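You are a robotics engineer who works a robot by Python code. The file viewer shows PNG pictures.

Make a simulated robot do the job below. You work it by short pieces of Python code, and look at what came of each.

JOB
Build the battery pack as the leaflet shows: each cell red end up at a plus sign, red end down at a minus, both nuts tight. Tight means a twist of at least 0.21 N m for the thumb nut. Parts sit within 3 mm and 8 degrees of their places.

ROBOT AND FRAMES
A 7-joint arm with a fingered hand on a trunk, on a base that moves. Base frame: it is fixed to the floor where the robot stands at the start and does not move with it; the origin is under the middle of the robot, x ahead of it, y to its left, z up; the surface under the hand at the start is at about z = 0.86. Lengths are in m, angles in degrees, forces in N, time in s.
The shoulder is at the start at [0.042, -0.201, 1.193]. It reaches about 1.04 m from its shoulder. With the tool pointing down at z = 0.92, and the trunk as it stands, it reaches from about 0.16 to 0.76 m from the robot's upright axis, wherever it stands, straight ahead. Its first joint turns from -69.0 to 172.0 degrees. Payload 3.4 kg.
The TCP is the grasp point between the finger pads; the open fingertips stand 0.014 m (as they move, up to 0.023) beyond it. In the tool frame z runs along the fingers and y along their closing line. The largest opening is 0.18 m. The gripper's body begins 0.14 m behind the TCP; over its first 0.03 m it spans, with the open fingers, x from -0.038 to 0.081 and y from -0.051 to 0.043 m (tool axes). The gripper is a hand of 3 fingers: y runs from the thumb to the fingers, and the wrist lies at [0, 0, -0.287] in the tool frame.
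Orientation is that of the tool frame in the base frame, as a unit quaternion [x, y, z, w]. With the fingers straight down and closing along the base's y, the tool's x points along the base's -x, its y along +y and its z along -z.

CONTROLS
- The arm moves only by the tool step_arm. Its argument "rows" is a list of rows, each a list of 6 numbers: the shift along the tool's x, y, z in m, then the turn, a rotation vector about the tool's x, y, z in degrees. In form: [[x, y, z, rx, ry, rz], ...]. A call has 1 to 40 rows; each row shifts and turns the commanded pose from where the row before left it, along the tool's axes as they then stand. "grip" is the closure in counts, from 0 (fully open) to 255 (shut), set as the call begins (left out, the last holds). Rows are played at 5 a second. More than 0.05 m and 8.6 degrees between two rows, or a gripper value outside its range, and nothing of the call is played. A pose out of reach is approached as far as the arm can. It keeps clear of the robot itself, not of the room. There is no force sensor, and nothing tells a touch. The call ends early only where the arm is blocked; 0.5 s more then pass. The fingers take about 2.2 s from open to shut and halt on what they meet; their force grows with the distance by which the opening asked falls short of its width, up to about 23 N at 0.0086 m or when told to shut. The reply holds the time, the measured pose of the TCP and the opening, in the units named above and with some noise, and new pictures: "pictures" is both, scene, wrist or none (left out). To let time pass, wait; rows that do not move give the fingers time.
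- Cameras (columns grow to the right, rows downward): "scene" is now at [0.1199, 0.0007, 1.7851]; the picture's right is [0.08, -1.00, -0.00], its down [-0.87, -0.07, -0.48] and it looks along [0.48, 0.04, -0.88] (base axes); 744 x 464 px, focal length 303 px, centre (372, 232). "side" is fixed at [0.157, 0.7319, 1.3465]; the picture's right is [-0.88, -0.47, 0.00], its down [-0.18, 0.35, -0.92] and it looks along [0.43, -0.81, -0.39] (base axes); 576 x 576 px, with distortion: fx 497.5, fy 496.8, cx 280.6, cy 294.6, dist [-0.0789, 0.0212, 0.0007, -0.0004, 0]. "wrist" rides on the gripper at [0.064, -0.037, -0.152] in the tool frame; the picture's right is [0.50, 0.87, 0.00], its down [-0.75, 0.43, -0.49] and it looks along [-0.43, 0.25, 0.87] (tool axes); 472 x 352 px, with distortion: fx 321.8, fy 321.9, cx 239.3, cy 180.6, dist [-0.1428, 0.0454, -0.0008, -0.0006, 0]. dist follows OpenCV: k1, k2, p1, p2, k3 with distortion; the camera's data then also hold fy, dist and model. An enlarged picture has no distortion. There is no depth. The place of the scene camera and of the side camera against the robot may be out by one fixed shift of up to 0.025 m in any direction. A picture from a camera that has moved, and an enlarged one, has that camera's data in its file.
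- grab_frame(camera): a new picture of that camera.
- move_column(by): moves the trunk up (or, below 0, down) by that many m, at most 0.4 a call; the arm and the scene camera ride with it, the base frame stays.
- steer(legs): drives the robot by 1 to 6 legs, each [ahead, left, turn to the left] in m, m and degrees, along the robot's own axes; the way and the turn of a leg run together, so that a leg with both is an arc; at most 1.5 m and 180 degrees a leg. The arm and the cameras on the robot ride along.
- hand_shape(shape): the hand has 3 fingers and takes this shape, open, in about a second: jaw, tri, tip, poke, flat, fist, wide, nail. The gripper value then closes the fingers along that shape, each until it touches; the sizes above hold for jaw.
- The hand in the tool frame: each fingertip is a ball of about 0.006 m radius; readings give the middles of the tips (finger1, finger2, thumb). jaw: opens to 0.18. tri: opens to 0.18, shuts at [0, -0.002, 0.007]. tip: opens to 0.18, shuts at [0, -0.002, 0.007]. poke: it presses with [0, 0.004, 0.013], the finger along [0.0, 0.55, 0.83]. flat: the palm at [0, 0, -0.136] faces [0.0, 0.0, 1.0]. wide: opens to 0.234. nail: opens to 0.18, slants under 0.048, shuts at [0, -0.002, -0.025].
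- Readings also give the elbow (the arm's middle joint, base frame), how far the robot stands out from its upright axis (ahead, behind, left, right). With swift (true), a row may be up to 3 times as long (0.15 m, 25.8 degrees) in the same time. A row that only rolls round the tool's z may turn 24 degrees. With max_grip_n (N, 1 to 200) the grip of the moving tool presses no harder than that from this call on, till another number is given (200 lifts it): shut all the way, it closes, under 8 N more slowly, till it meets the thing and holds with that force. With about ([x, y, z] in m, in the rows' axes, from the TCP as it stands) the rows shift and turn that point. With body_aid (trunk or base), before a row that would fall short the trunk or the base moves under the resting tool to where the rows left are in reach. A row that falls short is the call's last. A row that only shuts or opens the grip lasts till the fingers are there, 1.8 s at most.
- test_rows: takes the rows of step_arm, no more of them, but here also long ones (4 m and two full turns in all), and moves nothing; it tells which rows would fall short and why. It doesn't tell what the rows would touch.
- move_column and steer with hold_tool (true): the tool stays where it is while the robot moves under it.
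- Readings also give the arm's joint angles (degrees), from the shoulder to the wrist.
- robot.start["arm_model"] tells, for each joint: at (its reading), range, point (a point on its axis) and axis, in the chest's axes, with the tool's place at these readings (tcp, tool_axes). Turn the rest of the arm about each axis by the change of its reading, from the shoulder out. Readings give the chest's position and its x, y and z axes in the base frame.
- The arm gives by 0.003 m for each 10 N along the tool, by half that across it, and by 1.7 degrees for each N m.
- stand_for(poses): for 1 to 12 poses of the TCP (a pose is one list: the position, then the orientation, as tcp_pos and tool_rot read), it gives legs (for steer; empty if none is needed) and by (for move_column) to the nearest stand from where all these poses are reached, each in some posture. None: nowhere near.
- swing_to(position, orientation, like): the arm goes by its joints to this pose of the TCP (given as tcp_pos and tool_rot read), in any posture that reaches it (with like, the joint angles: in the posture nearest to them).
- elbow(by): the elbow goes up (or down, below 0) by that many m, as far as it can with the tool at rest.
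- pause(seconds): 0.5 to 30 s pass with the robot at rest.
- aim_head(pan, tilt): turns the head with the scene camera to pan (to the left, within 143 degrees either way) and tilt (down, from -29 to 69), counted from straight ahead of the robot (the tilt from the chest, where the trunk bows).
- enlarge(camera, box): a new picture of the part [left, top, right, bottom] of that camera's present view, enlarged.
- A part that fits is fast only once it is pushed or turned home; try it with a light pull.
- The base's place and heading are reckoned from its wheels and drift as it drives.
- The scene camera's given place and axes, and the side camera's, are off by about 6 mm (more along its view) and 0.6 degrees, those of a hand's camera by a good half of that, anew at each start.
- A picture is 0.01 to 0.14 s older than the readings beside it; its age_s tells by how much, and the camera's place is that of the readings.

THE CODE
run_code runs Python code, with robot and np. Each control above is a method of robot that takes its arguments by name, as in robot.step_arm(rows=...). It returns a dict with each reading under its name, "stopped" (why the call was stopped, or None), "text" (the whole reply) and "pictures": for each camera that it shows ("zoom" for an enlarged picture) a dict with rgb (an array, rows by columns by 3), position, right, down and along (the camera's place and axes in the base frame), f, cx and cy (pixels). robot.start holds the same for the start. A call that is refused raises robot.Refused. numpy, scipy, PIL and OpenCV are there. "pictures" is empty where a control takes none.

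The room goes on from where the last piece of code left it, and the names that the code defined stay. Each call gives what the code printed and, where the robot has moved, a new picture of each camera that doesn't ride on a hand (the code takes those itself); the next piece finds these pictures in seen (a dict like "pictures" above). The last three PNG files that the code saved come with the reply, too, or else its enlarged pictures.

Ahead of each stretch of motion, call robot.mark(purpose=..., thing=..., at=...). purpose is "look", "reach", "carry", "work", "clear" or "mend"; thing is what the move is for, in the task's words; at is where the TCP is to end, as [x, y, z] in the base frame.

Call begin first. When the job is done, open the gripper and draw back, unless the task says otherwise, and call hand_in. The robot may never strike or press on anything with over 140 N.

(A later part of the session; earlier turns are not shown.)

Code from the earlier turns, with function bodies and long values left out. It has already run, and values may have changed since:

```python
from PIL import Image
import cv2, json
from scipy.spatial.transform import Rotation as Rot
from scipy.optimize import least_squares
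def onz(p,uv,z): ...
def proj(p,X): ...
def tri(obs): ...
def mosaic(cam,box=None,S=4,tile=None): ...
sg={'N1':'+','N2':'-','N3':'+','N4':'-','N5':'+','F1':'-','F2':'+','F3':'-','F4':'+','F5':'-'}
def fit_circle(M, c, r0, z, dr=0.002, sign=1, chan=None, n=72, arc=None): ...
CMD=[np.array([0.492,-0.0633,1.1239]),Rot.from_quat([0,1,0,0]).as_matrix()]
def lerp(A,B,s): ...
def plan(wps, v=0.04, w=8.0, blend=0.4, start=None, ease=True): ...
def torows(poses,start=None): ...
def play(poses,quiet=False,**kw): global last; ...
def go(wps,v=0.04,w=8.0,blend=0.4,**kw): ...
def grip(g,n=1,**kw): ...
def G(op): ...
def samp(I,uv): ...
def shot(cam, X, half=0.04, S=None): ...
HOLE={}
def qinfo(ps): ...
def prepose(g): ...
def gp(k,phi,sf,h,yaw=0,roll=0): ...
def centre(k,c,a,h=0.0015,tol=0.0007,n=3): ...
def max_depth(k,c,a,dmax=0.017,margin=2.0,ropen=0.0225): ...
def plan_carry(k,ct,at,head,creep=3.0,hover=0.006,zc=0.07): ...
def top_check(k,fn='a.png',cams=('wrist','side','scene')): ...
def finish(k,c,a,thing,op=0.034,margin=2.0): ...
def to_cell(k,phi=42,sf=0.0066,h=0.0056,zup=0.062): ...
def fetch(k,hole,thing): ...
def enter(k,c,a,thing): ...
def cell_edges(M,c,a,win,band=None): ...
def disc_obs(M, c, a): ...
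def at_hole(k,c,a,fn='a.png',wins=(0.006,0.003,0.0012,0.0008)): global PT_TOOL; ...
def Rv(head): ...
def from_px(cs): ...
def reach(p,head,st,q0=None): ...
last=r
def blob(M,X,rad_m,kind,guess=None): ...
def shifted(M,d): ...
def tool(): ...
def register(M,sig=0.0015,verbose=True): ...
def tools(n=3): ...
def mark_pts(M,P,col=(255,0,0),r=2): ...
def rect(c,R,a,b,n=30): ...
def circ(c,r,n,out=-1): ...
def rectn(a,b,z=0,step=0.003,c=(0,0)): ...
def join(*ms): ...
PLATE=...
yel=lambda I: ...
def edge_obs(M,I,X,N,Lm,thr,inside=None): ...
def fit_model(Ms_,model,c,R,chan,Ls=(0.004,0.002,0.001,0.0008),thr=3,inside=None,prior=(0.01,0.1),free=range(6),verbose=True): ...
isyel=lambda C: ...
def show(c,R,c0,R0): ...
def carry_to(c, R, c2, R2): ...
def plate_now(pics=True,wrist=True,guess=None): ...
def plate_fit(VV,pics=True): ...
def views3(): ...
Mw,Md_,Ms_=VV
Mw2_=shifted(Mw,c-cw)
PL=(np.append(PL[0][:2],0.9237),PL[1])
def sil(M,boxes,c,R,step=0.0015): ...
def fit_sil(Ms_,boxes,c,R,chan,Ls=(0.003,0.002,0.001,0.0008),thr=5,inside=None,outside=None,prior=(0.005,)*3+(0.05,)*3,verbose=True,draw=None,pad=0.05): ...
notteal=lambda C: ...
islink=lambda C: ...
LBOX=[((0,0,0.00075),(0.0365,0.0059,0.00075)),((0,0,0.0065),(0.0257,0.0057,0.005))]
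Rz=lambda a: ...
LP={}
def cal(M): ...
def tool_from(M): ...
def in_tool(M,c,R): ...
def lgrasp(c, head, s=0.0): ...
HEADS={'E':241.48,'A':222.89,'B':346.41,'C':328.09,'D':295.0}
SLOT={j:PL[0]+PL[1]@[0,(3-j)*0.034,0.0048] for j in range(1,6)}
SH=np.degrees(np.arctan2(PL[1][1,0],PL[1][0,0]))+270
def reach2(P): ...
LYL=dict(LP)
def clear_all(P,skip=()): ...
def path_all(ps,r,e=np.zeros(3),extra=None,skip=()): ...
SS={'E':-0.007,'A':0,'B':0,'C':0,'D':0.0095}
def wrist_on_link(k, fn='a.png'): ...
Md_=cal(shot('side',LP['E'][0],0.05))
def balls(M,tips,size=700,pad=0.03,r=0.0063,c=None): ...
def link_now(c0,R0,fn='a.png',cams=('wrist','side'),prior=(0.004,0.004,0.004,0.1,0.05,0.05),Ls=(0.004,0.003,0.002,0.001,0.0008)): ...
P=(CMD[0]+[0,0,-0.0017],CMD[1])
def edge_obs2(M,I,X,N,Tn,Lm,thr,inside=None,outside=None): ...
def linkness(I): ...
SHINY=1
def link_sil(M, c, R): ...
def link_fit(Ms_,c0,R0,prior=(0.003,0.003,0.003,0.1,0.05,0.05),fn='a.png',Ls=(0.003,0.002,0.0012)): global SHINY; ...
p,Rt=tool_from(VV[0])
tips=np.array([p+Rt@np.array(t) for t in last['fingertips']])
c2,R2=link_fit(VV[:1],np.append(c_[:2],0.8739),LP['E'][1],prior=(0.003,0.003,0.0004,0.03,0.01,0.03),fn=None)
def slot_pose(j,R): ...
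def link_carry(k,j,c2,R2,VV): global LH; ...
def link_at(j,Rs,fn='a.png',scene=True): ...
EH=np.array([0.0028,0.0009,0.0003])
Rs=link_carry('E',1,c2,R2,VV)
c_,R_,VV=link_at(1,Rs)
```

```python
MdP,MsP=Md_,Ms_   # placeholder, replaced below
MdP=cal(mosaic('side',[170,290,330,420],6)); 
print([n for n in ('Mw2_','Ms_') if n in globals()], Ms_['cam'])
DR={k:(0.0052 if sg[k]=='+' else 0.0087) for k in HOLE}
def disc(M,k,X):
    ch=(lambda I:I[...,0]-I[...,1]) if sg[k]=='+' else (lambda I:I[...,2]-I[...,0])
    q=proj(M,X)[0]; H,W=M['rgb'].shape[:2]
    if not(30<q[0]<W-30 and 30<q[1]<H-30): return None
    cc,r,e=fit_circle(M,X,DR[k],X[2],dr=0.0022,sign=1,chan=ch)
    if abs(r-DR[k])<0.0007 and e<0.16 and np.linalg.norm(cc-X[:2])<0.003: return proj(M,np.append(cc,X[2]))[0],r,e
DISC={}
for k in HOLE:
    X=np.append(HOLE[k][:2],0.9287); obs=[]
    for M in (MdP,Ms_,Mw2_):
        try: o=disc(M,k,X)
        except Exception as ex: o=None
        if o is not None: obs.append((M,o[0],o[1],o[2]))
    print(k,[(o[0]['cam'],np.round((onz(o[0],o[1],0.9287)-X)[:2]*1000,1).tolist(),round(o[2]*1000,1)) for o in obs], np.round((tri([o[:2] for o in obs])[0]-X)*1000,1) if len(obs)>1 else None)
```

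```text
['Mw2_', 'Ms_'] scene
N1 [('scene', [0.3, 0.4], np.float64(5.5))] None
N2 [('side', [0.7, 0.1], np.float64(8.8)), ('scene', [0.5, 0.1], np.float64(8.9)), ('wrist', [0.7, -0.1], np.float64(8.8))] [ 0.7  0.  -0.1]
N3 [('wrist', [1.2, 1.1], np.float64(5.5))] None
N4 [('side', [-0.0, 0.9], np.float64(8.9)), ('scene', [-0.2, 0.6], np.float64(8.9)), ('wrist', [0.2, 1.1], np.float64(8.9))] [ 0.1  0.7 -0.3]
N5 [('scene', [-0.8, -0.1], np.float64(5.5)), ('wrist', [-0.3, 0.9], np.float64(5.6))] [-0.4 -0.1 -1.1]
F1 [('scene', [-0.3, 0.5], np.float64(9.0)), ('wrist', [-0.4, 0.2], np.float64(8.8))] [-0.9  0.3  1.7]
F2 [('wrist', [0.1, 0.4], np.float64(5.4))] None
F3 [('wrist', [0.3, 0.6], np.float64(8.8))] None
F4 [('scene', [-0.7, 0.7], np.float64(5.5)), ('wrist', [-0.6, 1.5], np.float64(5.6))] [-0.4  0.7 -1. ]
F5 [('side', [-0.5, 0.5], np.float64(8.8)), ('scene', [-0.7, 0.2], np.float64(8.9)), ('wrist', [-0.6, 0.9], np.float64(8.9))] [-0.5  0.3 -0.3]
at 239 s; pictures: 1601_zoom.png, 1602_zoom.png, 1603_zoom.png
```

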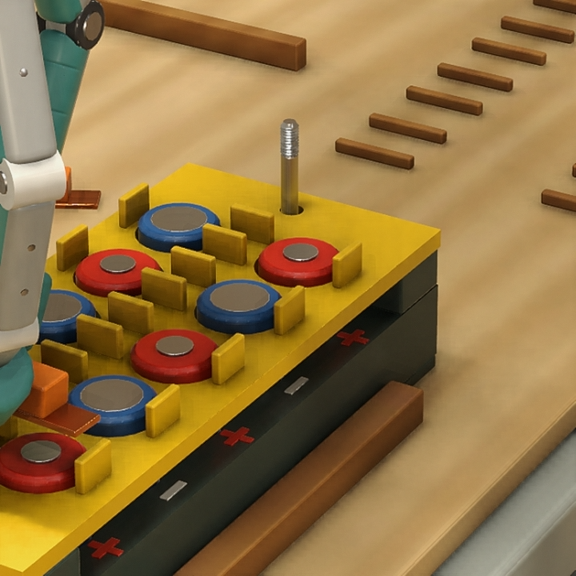

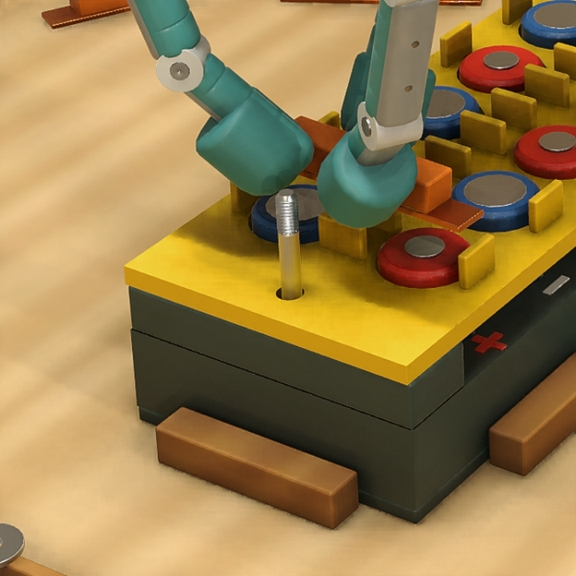

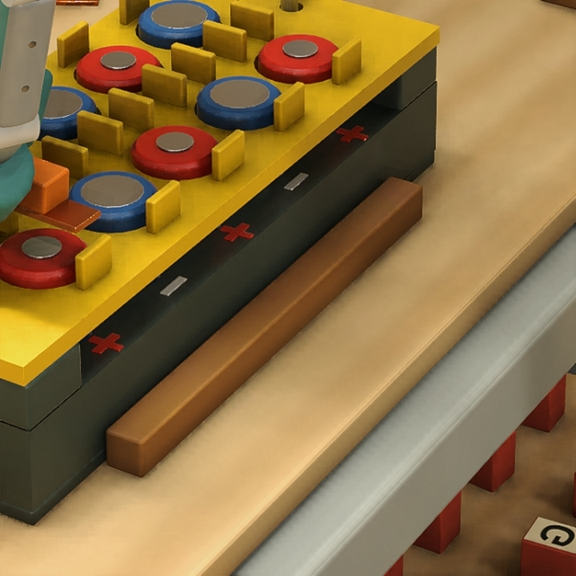

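```python
DO=dict(N1=(0.4,0.4),N2=(0.6,0.05),N3=(1.05,0.75),N4=(0,0.75),N5=(-0.6,0.3),F1=(-0.3,0.4),F2=(0,0.3),F3=(0.2,0.25),F4=(-0.65,0.9),F5=(-0.6,0.4))
DISC={k:np.append(HOLE[k][:2]+np.array(DO[k])/1000,0.9286) for k in HOLE}; DR={k:(0.0055 if sg[k]=='+' else 0.00885) for k in HOLE}
def moved(M,x):
    q=dict(M); q['position']=M['position']+x[:3]; D=Rot.from_rotvec(x[3:]).as_matrix()
    for n in ('right','down','along'): q[n]=D@np.array(M[n])
    return q
OUT=rectn(0.047,0.112,step=0.004)
def reg_pack(M,skip=(),verbose=True):
    obs=[]
    for k in DISC:
        if k in skip: continue
        try: o=disc(M,k,DISC[k])
        except Exception: o=None
        if o is not None: obs.append((k,o[0]))
    I=cv2.GaussianBlur(yel(M['rgb'].astype(np.float32)),(0,0),0.9); X=PL[0]+OUT[0]@PL[1].T; N=OUT[1]@PL[1].T
    keep=((M['position']-X)*N).sum(1)<0; X,N=X[keep],N[keep]     # only edges whose side face is hidden
    x=np.zeros(6); pr=np.array([0.002]*3+[np.radians(0.15)]*3)
    for Lm in (0.003,0.0012,0.0008):
        E,n,ok,ppm=edge_obs(moved(M,x),I,X,N,Lm,3,isyel)
        def res(x):
            q=moved(M,x); r=[(proj(q,DISC[k])[0]-uv)/(0.0002*M['f']/np.linalg.norm(DISC[k]-M['position'])) for k,uv in obs]
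            if ok.any(): e=((proj(q,X[ok])-E[ok])*n[ok]).sum(1)/(ppm[ok]*max(0.0002,Lm*0.2)); r.append(np.sign(e)*np.sqrt(np.log1p(e**2))*0.35)
            return np.concatenate(r+[x/pr])
        s=least_squares(res,x,loss='soft_l1',x_scale=1e-3); x=s.x
    if verbose: print('  reg',[k for k,_ in obs],int(ok.sum()),np.round(x[:3]*1000,1),np.round(np.degrees(x[3:]),2),'res',np.round(np.abs(s.fun[:2*len(obs)]).max()*0.2,2) if obs else None)
    return moved(M,x)
Mw=reg_pack(cal(mosaic('wrist',None,3)))
def plate_ortho(M,h,xr=(-0.05,0.05),yr=(-0.03,0.09),res=0.0001):
    xs=np.arange(xr[1],xr[0],-res); ys=np.arange(yr[1],yr[0],-res); YY,XX=np.meshgrid(ys,xs)
    P=PL[0]+np.stack([XX.ravel(),YY.ravel(),np.full(XX.size,h)],1)@PL[1].T
    uv=proj(M,P).reshape(len(xs),len(ys),2).astype(np.float32); im=cv2.remap(M['rgb'],uv[...,0],uv[...,1],cv2.INTER_CUBIC)
    pt=lambda x,y:(int(round((yr[1]-y)/res)),int(round((xr[1]-x)/res)))
    for j in range(-2,3):
        for s in (1,-1):
            cv2.rectangle(im,pt(0.007,j*0.034+s*0.0066),pt(-0.007,j*0.034+s*0.009),(0,0,255),1)
            cv2.rectangle(im,pt(s*0.0375,j*0.034+0.0066),pt(s*0.0399,j*0.034-0.0066),(0,0,255),1)
    return im
Image.fromarray(plate_ortho(Mw,0.010)).save('a.png'); Image.fromarray(plate_ortho(MdP,0.010)).save('b.png')
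```

```text
reg ['N2', 'N3', 'N4', 'F3', 'F4'] 36 [0.7 0.6 1.1] [-0.01  0.   -0.03] res 0.23
at 239 s; pictures: a.png, b.png
```

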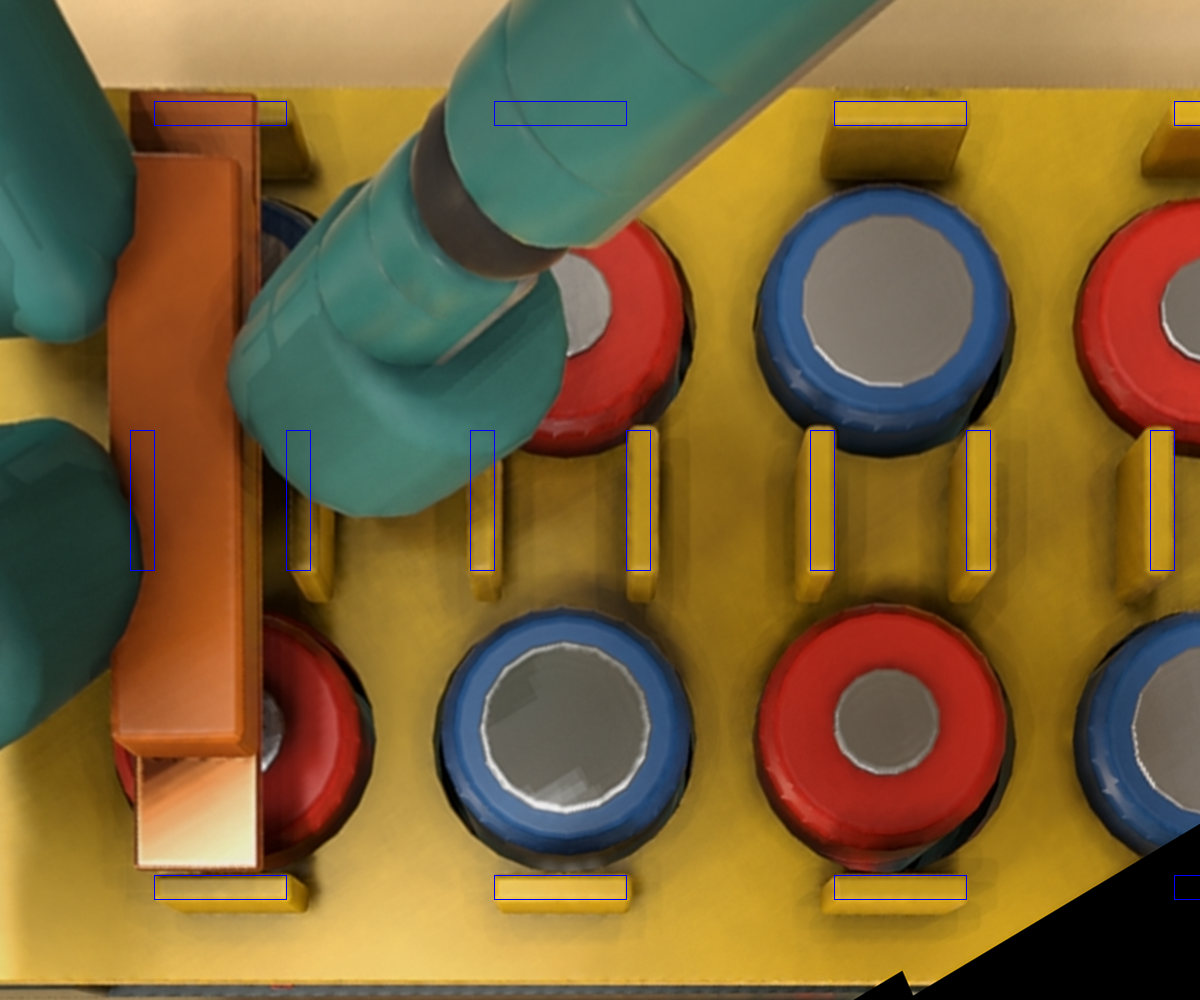

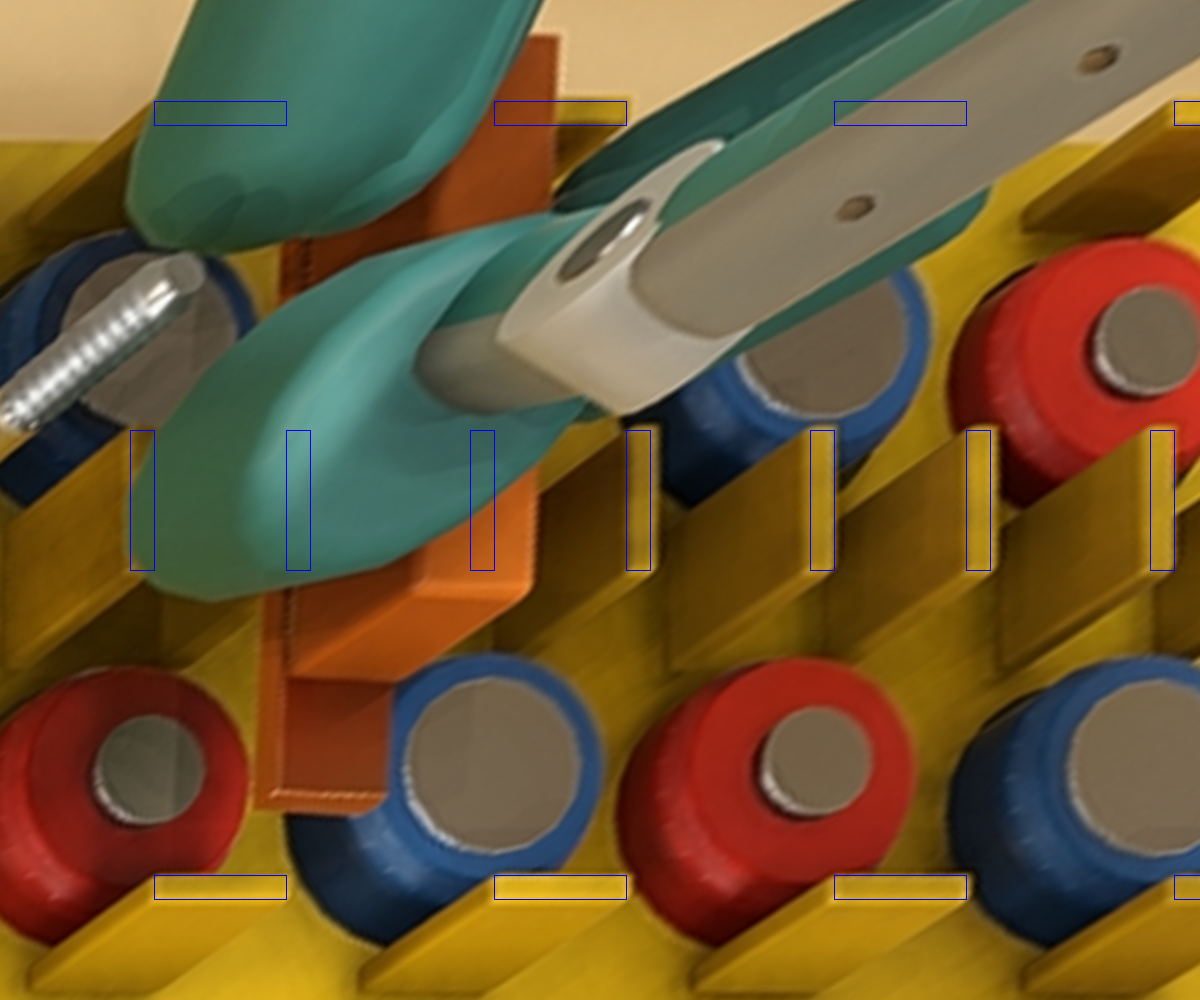

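```python
DONE=[]
def link_at(j,Rs,fn='a.png',upd=False):
    global LH
    q=reg_pack(cal(mosaic('wrist',None,3)),skip=[s+str(i) for s in 'NF' for i in DONE+[j]])
    p,Rt=tool_from(q); c0,R0=p+Rt@LH[0],Rt@LH[1]
    Ms_=[q,cal(shot('side',c0,0.05))]
    c_,R_=link_fit(Ms_,c0,R0,prior=(0.0015,0.0015,0.0015,0.03,0.02,0.02),fn=fn,Ls=(0.002,0.0012))
    h=in_tool(q,c_,R_); tips=np.array([p+Rt@np.array(t) for t in last['fingertips']])
    print('  link - slot',show(c_,R_,SLOT[j],Rs),'in hand',show(*h,*LH),'tips z',np.round(((tips-c_)@R_)[:,2]*1000,1),'e',np.round((p-CMD[0])*1000,1))
    if upd: LH=h
    return c_,R_,Ms_
def link_to(j,Rs,c_,R_,h,v=0.004,gain=1.0,rgain=0.8):
    Rg=Rot.from_rotvec(Rot.from_matrix(Rs@R_.T).as_rotvec()*rgain).as_matrix()@R_
    t=SLOT[j]+[0,0,h]; t[:2]=c_[:2]+(t[:2]-c_[:2])*gain
    go([carry_to(c_,R_,t,Rg)],v=v,quiet=True)
c_,R_,VV=link_at(1,Rs,fn=None,upd=True)
link_to(1,Rs,c_,R_,0.0051+0.002)
c_,R_,VV=link_at(1,Rs)
```

```text
reg ['N2', 'N3', 'N4', 'F3', 'F4'] 36 [0.7 0.6 1.1] [-0.    0.01 -0.03] res 0.23
   sil ['wrist', 'side'] [74, 51] med 0.3 sd [0.1  0.06 0.08] [0.56 0.19 0.13]
  link - slot ([-1.42, 0.26, 12.76], [1.16, -1.73, -0.02]) in hand ([-0.07, 0.23, 0.09], [0.93, -1.69, -0.29]) tips z [10.3  8.6  8.4] e [1.4 1.  1.9]
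  reg ['N2', 'N3', 'N4', 'F3', 'F4'] 39 [0.2 0.6 1.1] [0.   0.02 0.  ] res 0.23
   sil ['wrist', 'side'] [76, 64] med 0.31 sd [0.1  0.05 0.08] [0.49 0.17 0.12]
  link - slot ([0.46, -1.06, 6.15], [-0.23, -0.57, 0.9]) in hand ([-0.3, -0.83, 0.28], [-0.4, 0.05, 0.91]) tips z [10.1  8.5  8.1] e [2.2 0.8 0.6]
at 240 s; pictures: scene, side, a.png
```

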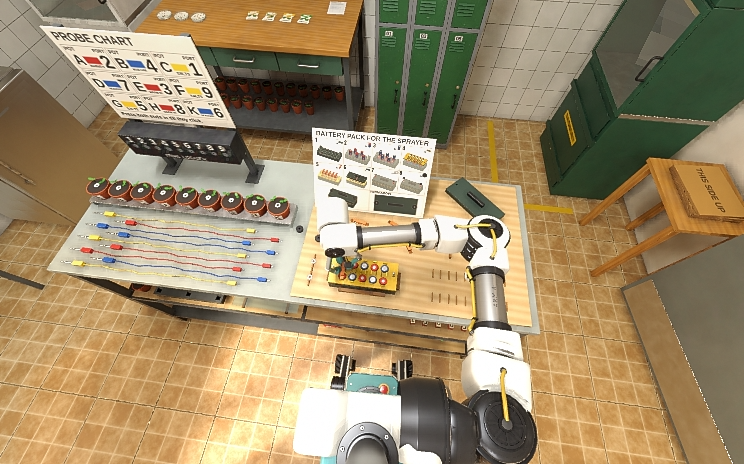

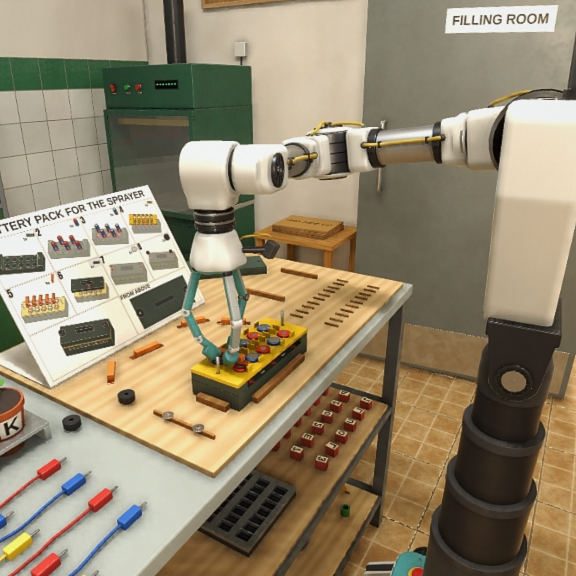

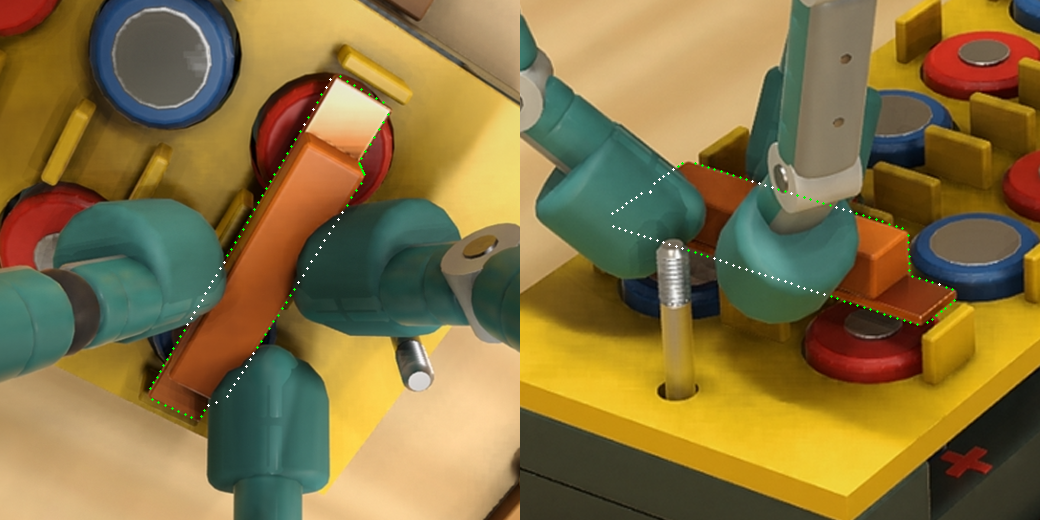

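```python
def link_ortho(M,c,R,z,res=0.0001,xr=(-0.042,0.042),yr=(-0.012,0.012)):
    xs=np.arange(xr[0],xr[1],res); ys=np.arange(yr[1],yr[0],-res); XX,YY=np.meshgrid(xs,ys)
    P=c+np.stack([XX.ravel(),YY.ravel(),np.full(XX.size,z)],1)@R.T
    uv=proj(M,P).reshape(len(ys),len(xs),2).astype(np.float32); im=cv2.remap(M['rgb'],uv[...,0],uv[...,1],cv2.INTER_CUBIC)
    pt=lambda x,y:(int(round((x-xr[0])/res)),int(round((yr[1]-y)/res)))
    a,b=(0.0365,0.0059) if z<0.005 else (0.0257,0.0057)
    cv2.rectangle(im,pt(-a,b),pt(a,-b),(0,0,255),1); return im
ims=[]
for M in (Mw,VV[0]):
    p,Rt=tool_from(M); ims.append(np.hstack([link_ortho(M,p+Rt@LH[0],Rt@LH[1],z) for z in (0.0015,0.0115)]))
p,Rt=tool_from(VV[0]); ims.append(np.hstack([link_ortho(VV[1],p+Rt@LH[0],Rt@LH[1],z) for z in (0.0015,0.0115)]))
Image.fromarray(np.vstack(ims)).save('a.png'); print(show(p+Rt@LH[0],Rt@LH[1],SLOT[1],Rs))
```

```text
([0.77, -0.23, 5.88], [0.18, -0.61, -0.01])
at 240 s; pictures: a.png
```

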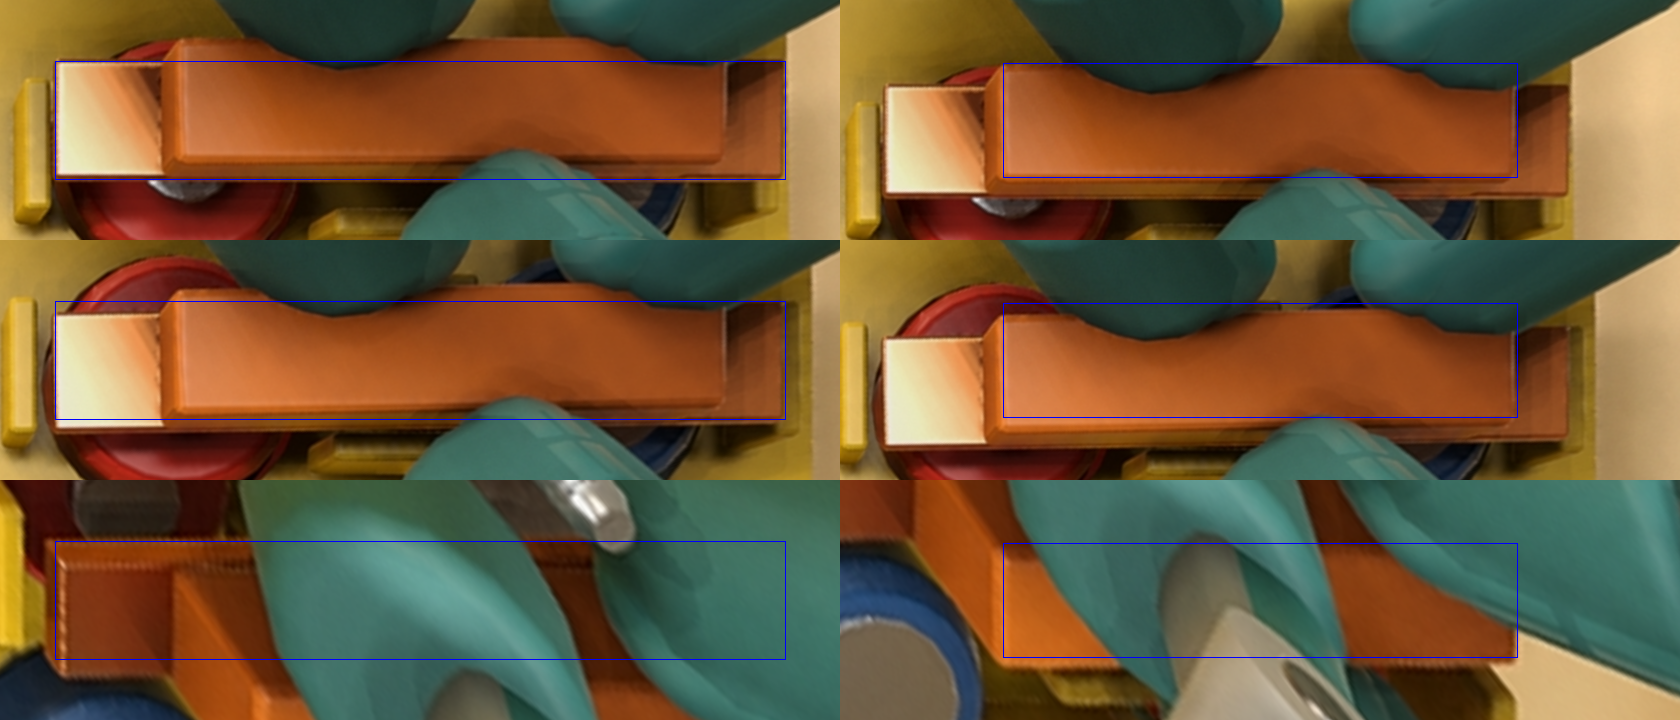

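```python
LH=in_tool(VV[0],c_,R_)
def link_in(j,Rs,c_,R_,h=0.0028):
    Rg=Rot.from_rotvec(Rot.from_matrix(Rs@R_.T).as_rotvec()*0.7).as_matrix()@R_
    A=carry_to(c_,R_,np.append(SLOT[j][:2],c_[2]-0.0002),Rg); B=carry_to(c_,R_,SLOT[j]+[0,0,h],Rg)
    play([A,lerp(A,B,0.3),lerp(A,B,0.65),B],quiet=True)
link_in(1,Rs,c_,R_)
c_,R_,VV=link_at(1,Rs,upd=True)
```

```text
reg ['N2', 'N3', 'N4', 'F3', 'F4'] 38 [1.3 2.  1.1] [-0.08 -0.05  0.01] res 0.32
   sil ['wrist', 'side'] [77, 65] med 0.26 sd [0.1  0.05 0.08] [0.5  0.17 0.11]
  link - slot ([0.76, 0.77, 2.49], [-1.08, 1.21, 0.2]) in hand ([-0.18, -0.07, 0.67], [-0.68, 1.24, -0.01]) tips z [9.4 8.3 7.4] e [ 3.2  1.6 -0.4]
at 241 s; pictures: scene, side, a.png
```

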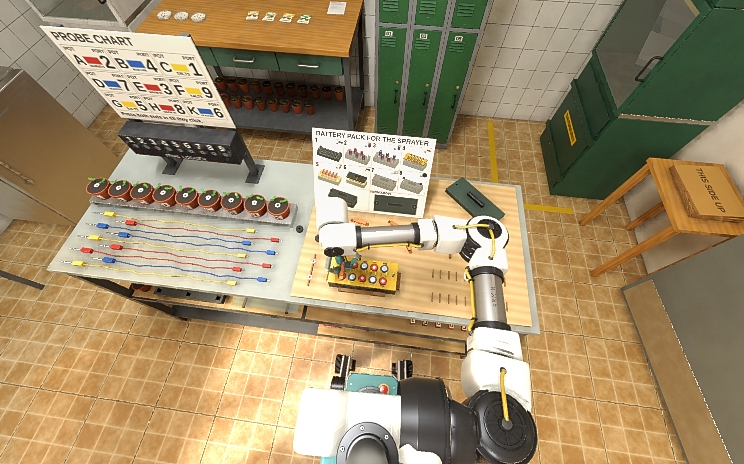

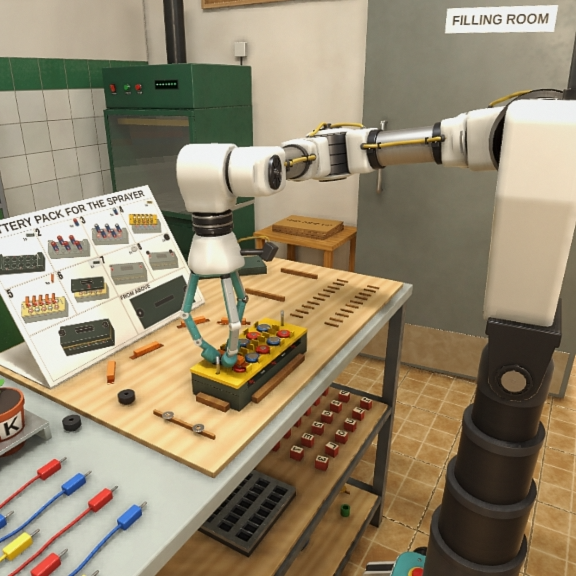

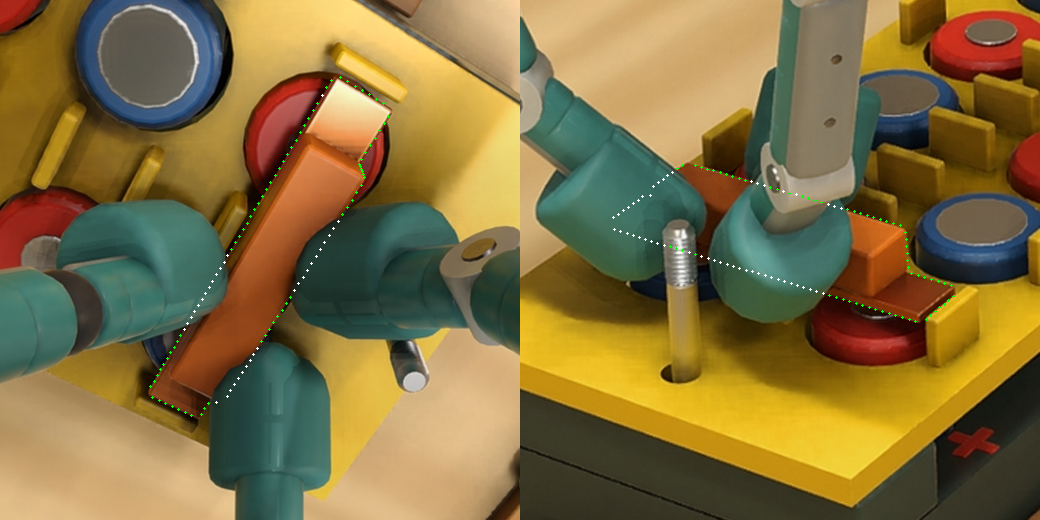

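```python
def link_release(j,Rs,op=0.030,fn='a.png'):
    robot.mark(purpose='clear',thing='link',at=list(map(float,CMD[0]+[0,0,0.03])))
    grip(G(op),1,quiet=True)
    q=reg_pack(cal(mosaic('wrist',None,3)),skip=[s+str(i) for s in 'NF' for i in DONE+[j]])
    c_,R_=link_fit([q,cal(shot('side',SLOT[j],0.05))],SLOT[j],Rs,prior=(0.0015,0.0015,0.003,0.05,0.03,0.02),fn=fn,Ls=(0.002,0.0012))
    print('seated',show(c_,R_,SLOT[j],Rs)); return c_,R_
SEAT={}
SEAT[1]=link_release(1,Rs)
```

```text
reg ['N2', 'N3', 'N4', 'F3', 'F4'] 36 [1.3 2.  1.1] [-0.06 -0.03 -0.  ] res 0.35
   sil ['wrist', 'side'] [97, 69] med 0.25 sd [0.09 0.06 0.07] [0.5  0.16 0.12]
seated ([0.9, 0.74, -0.35], [-1.1, 0.51, 0.04])
at 243 s; pictures: scene, side, a.png
```

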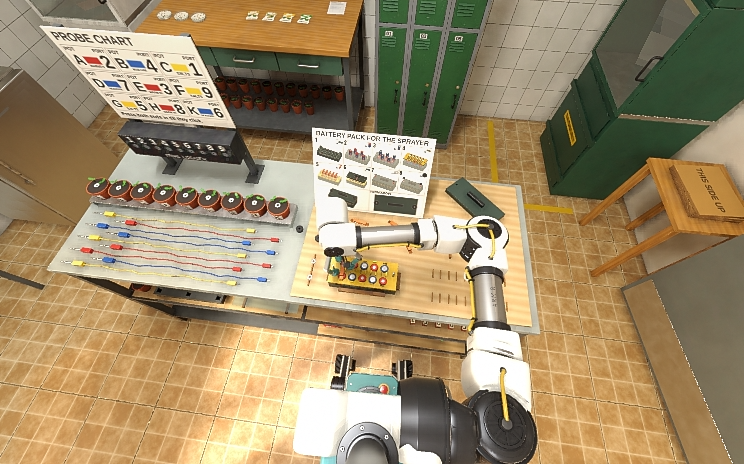

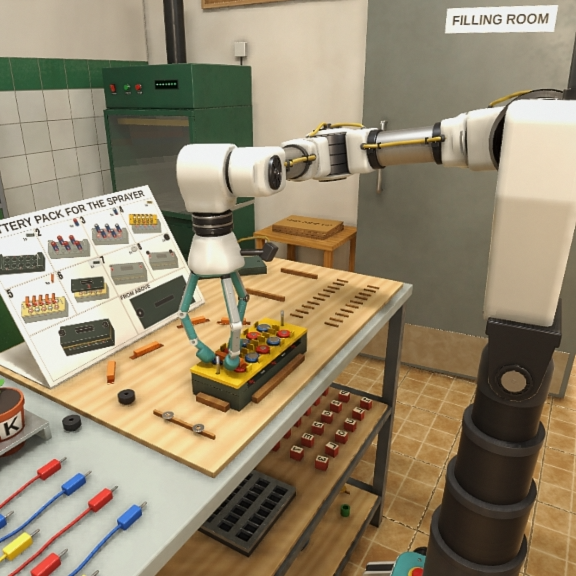

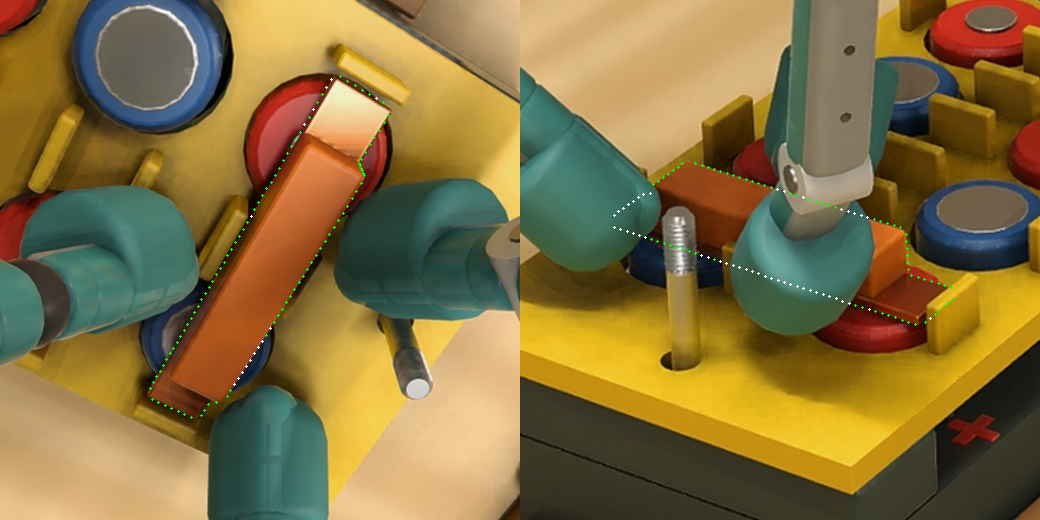

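```python
DONE.append(1); PACKTOP=0.9402
def tool_by_link(k,fn=None):
    Mw=cal(mosaic('wrist',[120,40,360,240],3)); c0=LP[k][0]
    c_,R_=link_fit([Mw],c0,LP[k][1],prior=(0.003,0.003,0.001,0.004,0.004,0.02),fn=fn)
    p,Rt=tool_from(Mw); print('  link seen - known',show(c_,R_,c0,np.eye(3))[0],show(c_,R_,c0,LP[k][1])[1])
    return p-(c_-c0),Rt,Mw
EL=np.array([0.003,0.0015,0.0005])
def link_reach(k):
    g=lgrasp(LP[k][0]-[0,0,0.0003],HEADS[k],SS[k]); hov=(g[0]+[0,0,0.015]-EL,g[1]); S=tuple(CMD)
    ps=plan([(S[0]+[0.004,0,0.05],lerp(S,hov,0.05)[1],0.022),(hov[0]+[-0.01,0,0.055],lerp(S,hov,0.93)[1],0.04),(hov[0],hov[1],0.016)],w=8,blend=0.4)
    print(path_all(ps[1:],0.021,EL),qinfo(ps)); t=robot.test_rows(rows=torows(ps))['text']; assert 'every row' in t,t
    robot.mark(purpose='reach',thing='link',at=list(map(float,g[0]))); play(ps,grip=G(0.031),max_grip_n=3)
    tp,tR,Mw=tool_by_link(k); d=tp-g[0]; print('tool - grasp',np.round(d*1000,1),np.round(np.degrees(Rot.from_matrix(tR@g[1].T).as_rotvec()),1))
    assert np.abs(d[:2]).max()<0.006
    A=(CMD[0]-d*[1,1,0.35],CMD[1]); B=(CMD[0]-d,CMD[1]); play([lerp(tuple(CMD),A,0.5),A,lerp(A,B,0.65),B],quiet=True)
    tp,tR,Mw=tool_by_link(k,'a.png'); d=tp-g[0]; print('tool - grasp',np.round(d*1000,1)); return g,d
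def link_close(k,d):
    assert np.abs(d[:2]).max()<0.0026 and abs(d[2])<0.003
    P=(CMD[0]-d*[0,0,1],CMD[1]) if abs(d[2])>0.0011 else tuple(CMD)
    play([P,P] if abs(d[2])>0.0011 else [P],grip=G(0.017),max_grip_n=3); print(last['fingertips'])
    Mw=cal(mosaic('wrist',[120,40,360,240],3))
    c2,R2=link_fit([Mw],*LP[k],prior=(0.003,0.003,0.0005,0.05,0.01,0.03),fn='b.png'); print(show(c2,R2,*LP[k]))
    p,Rt=tool_from(Mw); tips=np.array([p+Rt@np.array(t) for t in last['fingertips']]); print(np.round((tips-c2)@R2*1000,1))
    return c2,R2,[Mw]
g,d=link_reach('A')
```

```text
{'pack': 8.7, 'stud': 9.0, 'board': 17.5, 'leaflet': 15.6, 'linkA': 7.8} {'rows': 12, 'elbow': np.float64(111.0), 'q6': np.float64(-94.0), 'q7': np.float64(18.0), 'ikerr': np.float64(0.0)}
t 246.1 rows 12 tcp [0.7661 0.2033 0.9053] err mm [-1.3  3.5  1.8] deg [0.41 0.07 0.34] open 0.0307 q [81.3, -12.9, -88.6, 48.9, 80.6, -86.1, 18.8]
   sil ['wrist'] [112] med 0.34 sd [0.15 0.09 0.39] [0.11 0.11 0.13]
  link seen - known [0.68, 0.11, -1.62] [0.04, 0.05, -0.21]
tool - grasp [-0.2  0.4 16.7] [0.5 0.1 0.3]
   sil ['wrist'] [101] med 0.37 sd [0.16 0.09 0.34] [0.11 0.11 0.14]
  link seen - known [1.06, 0.53, -1.15] [0.08, 0.03, -0.23]
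tool - grasp [-1.8  0.   1.5]
at 247 s; pictures: scene, side, a.png
```

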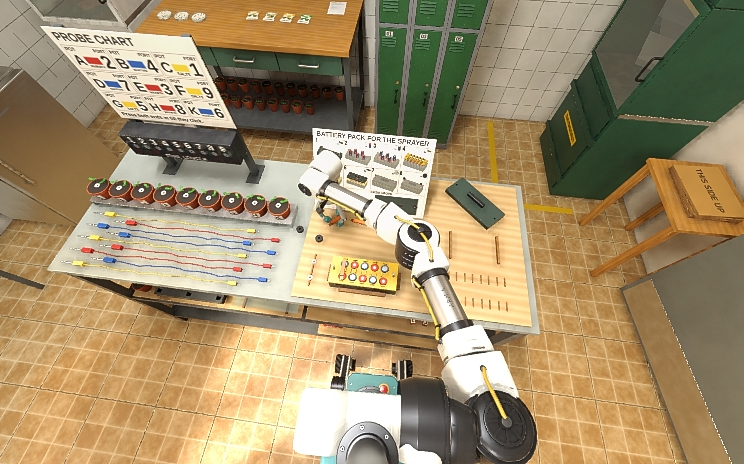

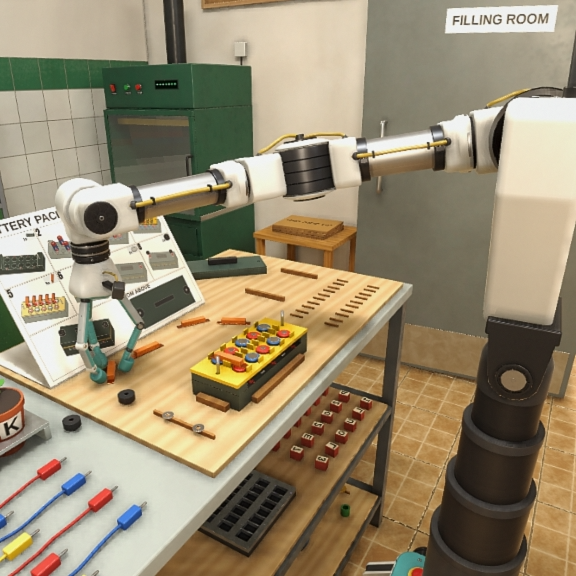

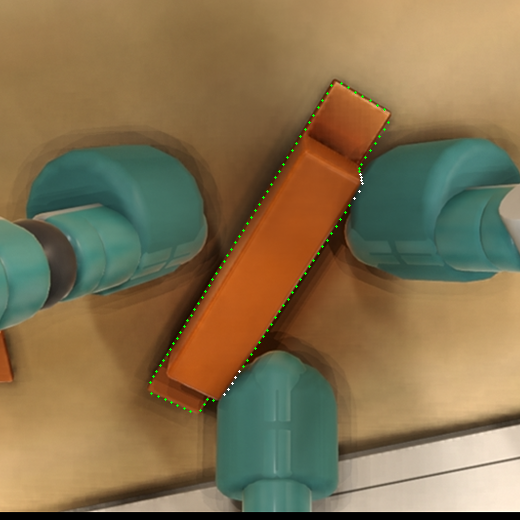

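```python
def link_close(k,d):
    assert np.abs(d[:2]).max()<0.0026 and abs(d[2])<0.003
    mv=np.linalg.norm(d)>0.0013; P=(CMD[0]-d*0.75,CMD[1]) if mv else tuple(CMD)
    play([P,P] if mv else [P],grip=G(0.017),max_grip_n=3); print(last['fingertips'])
    Mw=cal(mosaic('wrist',[120,40,360,240],3))
    c2,R2=link_fit([Mw],*LP[k],prior=(0.003,0.003,0.0005,0.08,0.01,0.03),fn='b.png'); print(show(c2,R2,*LP[k]))
    p,Rt=tool_from(Mw); tips=np.array([p+Rt@np.array(t) for t in last['fingertips']]); tl=(tips-c2)@R2*1000; print(np.round(tl,1))
    ok=abs(show(c2,R2,*LP[k])[1][0])<5 and tl[:,2].max()<10.6 and abs(last['fingertips'][0][0])>0.008
    return c2,R2,[Mw],ok
c2,R2,VV,ok=link_close('A',d)
if ok:
    EH=np.array([0.0022,0.001,0.0008])
    Rs=link_carry('A',2,c2,R2,VV); c_,R_,VV=link_at(2,Rs,upd=True)
```

```text
t 248.4 rows 2 tcp [0.7667 0.2016 0.8871] err mm [-2.2  2.2  1.4] deg [0.41 0.07 0.34] open 0.0185 q [79.8, -13.6, -89.1, 47.1, 79.7, -84.8, 17.8]
[[0.0109, 0.0071, 0.0072], [-0.0118, 0.0067, 0.0062], [-0.0005, -0.0142, 0.0076]]
   sil ['wrist'] [76] med 0.25 sd [0.11 0.08 0.25] [0.54 0.26 0.16]
([0.2, 0.02, 0.05], [1.17, 1.1, 0.25])
[[-10.8  11.    5.8]
 [ 11.9  10.6   7.1]
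 [  0.6 -10.3   5.9]]
in hand [ 0.2 -3.8 13.3] e [1.7 1.4 1.9]
lean 1.2
{'pack': -3.4, 'board': 3.0, 'leaflet': 12.8} {'rows': 14, 'elbow': np.float64(119.0), 'q6': np.float64(-94.0), 'q7': np.float64(17.0), 'ikerr': np.float64(0.0)}
t 252.3 rows 14 tcp [0.5446 0.113  0.9527] err mm [-0.5  2.9  0.6] deg [0.41 0.25 0.23] open 0.016 q [82.8, 14.6, -89.0, 118.3, 81.8, -93.9, 16.7]
  reg ['N3', 'N4', 'N5', 'F4', 'F5'] 47 [ 1.   0.7 -0.9] [-0.14  0.   -0.08] res 0.18
   sil ['wrist', 'side'] [73, 54] med 0.17 sd [0.09 0.05 0.07] [0.5  0.15 0.12]
  link - slot ([1.37, 0.75, 8.99], [-2.53, 1.58, -0.05]) in hand ([-0.69, -0.81, -0.91], [-2.7, 1.76, 0.03]) tips z [7.5 7.1 6.3] e [ 4.3  2.4 -0.4]
at 252 s; pictures: scene, side, b.png, a.png
```

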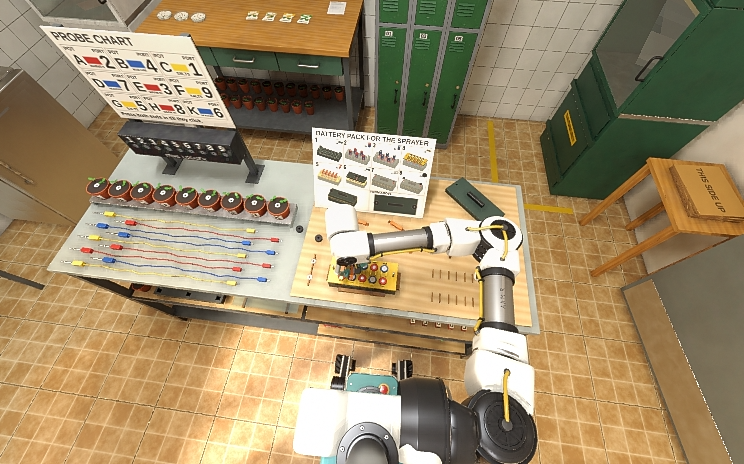

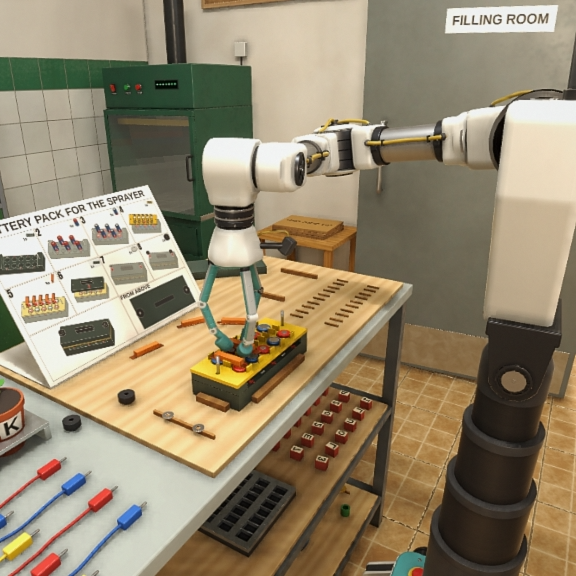

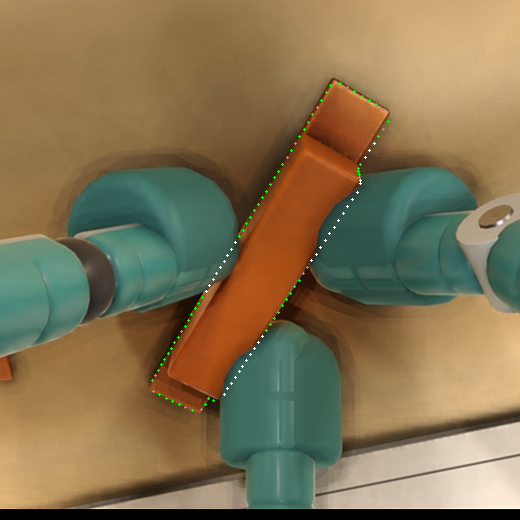

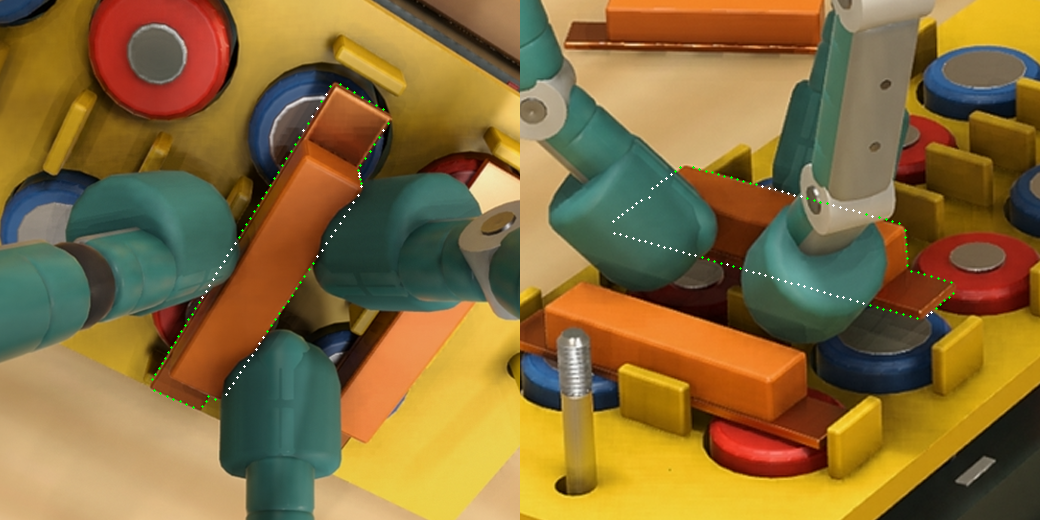

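```python
def link_place(j,Rs,c_,R_):
    link_to(j,Rs,c_,R_,0.0051+0.0015)
    c_,R_,VV=link_at(j,Rs,upd=True,fn='b.png'); d=show(c_,R_,SLOT[j],Rs)[0]
    if abs(d[0])>2.5 or abs(d[1])>2: print('too far off'); return c_,R_,False
    link_in(j,Rs,c_,R_,h=0.003)
    c_,R_,VV=link_at(j,Rs,upd=True); d,a=show(c_,R_,SLOT[j],Rs)
    return c_,R_,(d[2]<4.3 and abs(d[1])<1.0 and abs(d[0])<1.4 and abs(a[1])<2.0)
c_,R_,ok=link_place(2,Rs,c_,R_); print(ok)
```

```text
reg ['N3', 'N4', 'N5', 'F4', 'F5'] 45 [0.4 1.4 0.4] [-0.34  0.03 -0.05] res 0.18
   sil ['wrist', 'side'] [70, 55] med 0.22 sd [0.11 0.05 0.08] [0.55 0.15 0.12]
  link - slot ([1.52, -0.35, 6.73], [-1.32, 0.25, -0.08]) in hand ([0.11, -0.03, 0.03], [-0.6, 0.2, -0.04]) tips z [7.6 7.3 6.2] e [ 5.7  2.1 -0.1]
  reg ['N3', 'N4', 'N5', 'F4', 'F5'] 50 [ 0.9 -0.1  0.4] [-0.09  0.03 -0.09] res 0.19
   sil ['wrist', 'side'] [76, 53] med 0.17 sd [0.1  0.05 0.08] [0.52 0.15 0.11]
  link - slot ([-1.31, -0.67, 4.7], [-1.18, 0.77, 0.09]) in hand ([-0.07, 0.03, 0.47], [-0.52, 0.46, 0.22]) tips z [7.1 7.1 5.6] e [4.4 1.5 1.2]
False
at 254 s; pictures: scene, side, b.png, a.png
```

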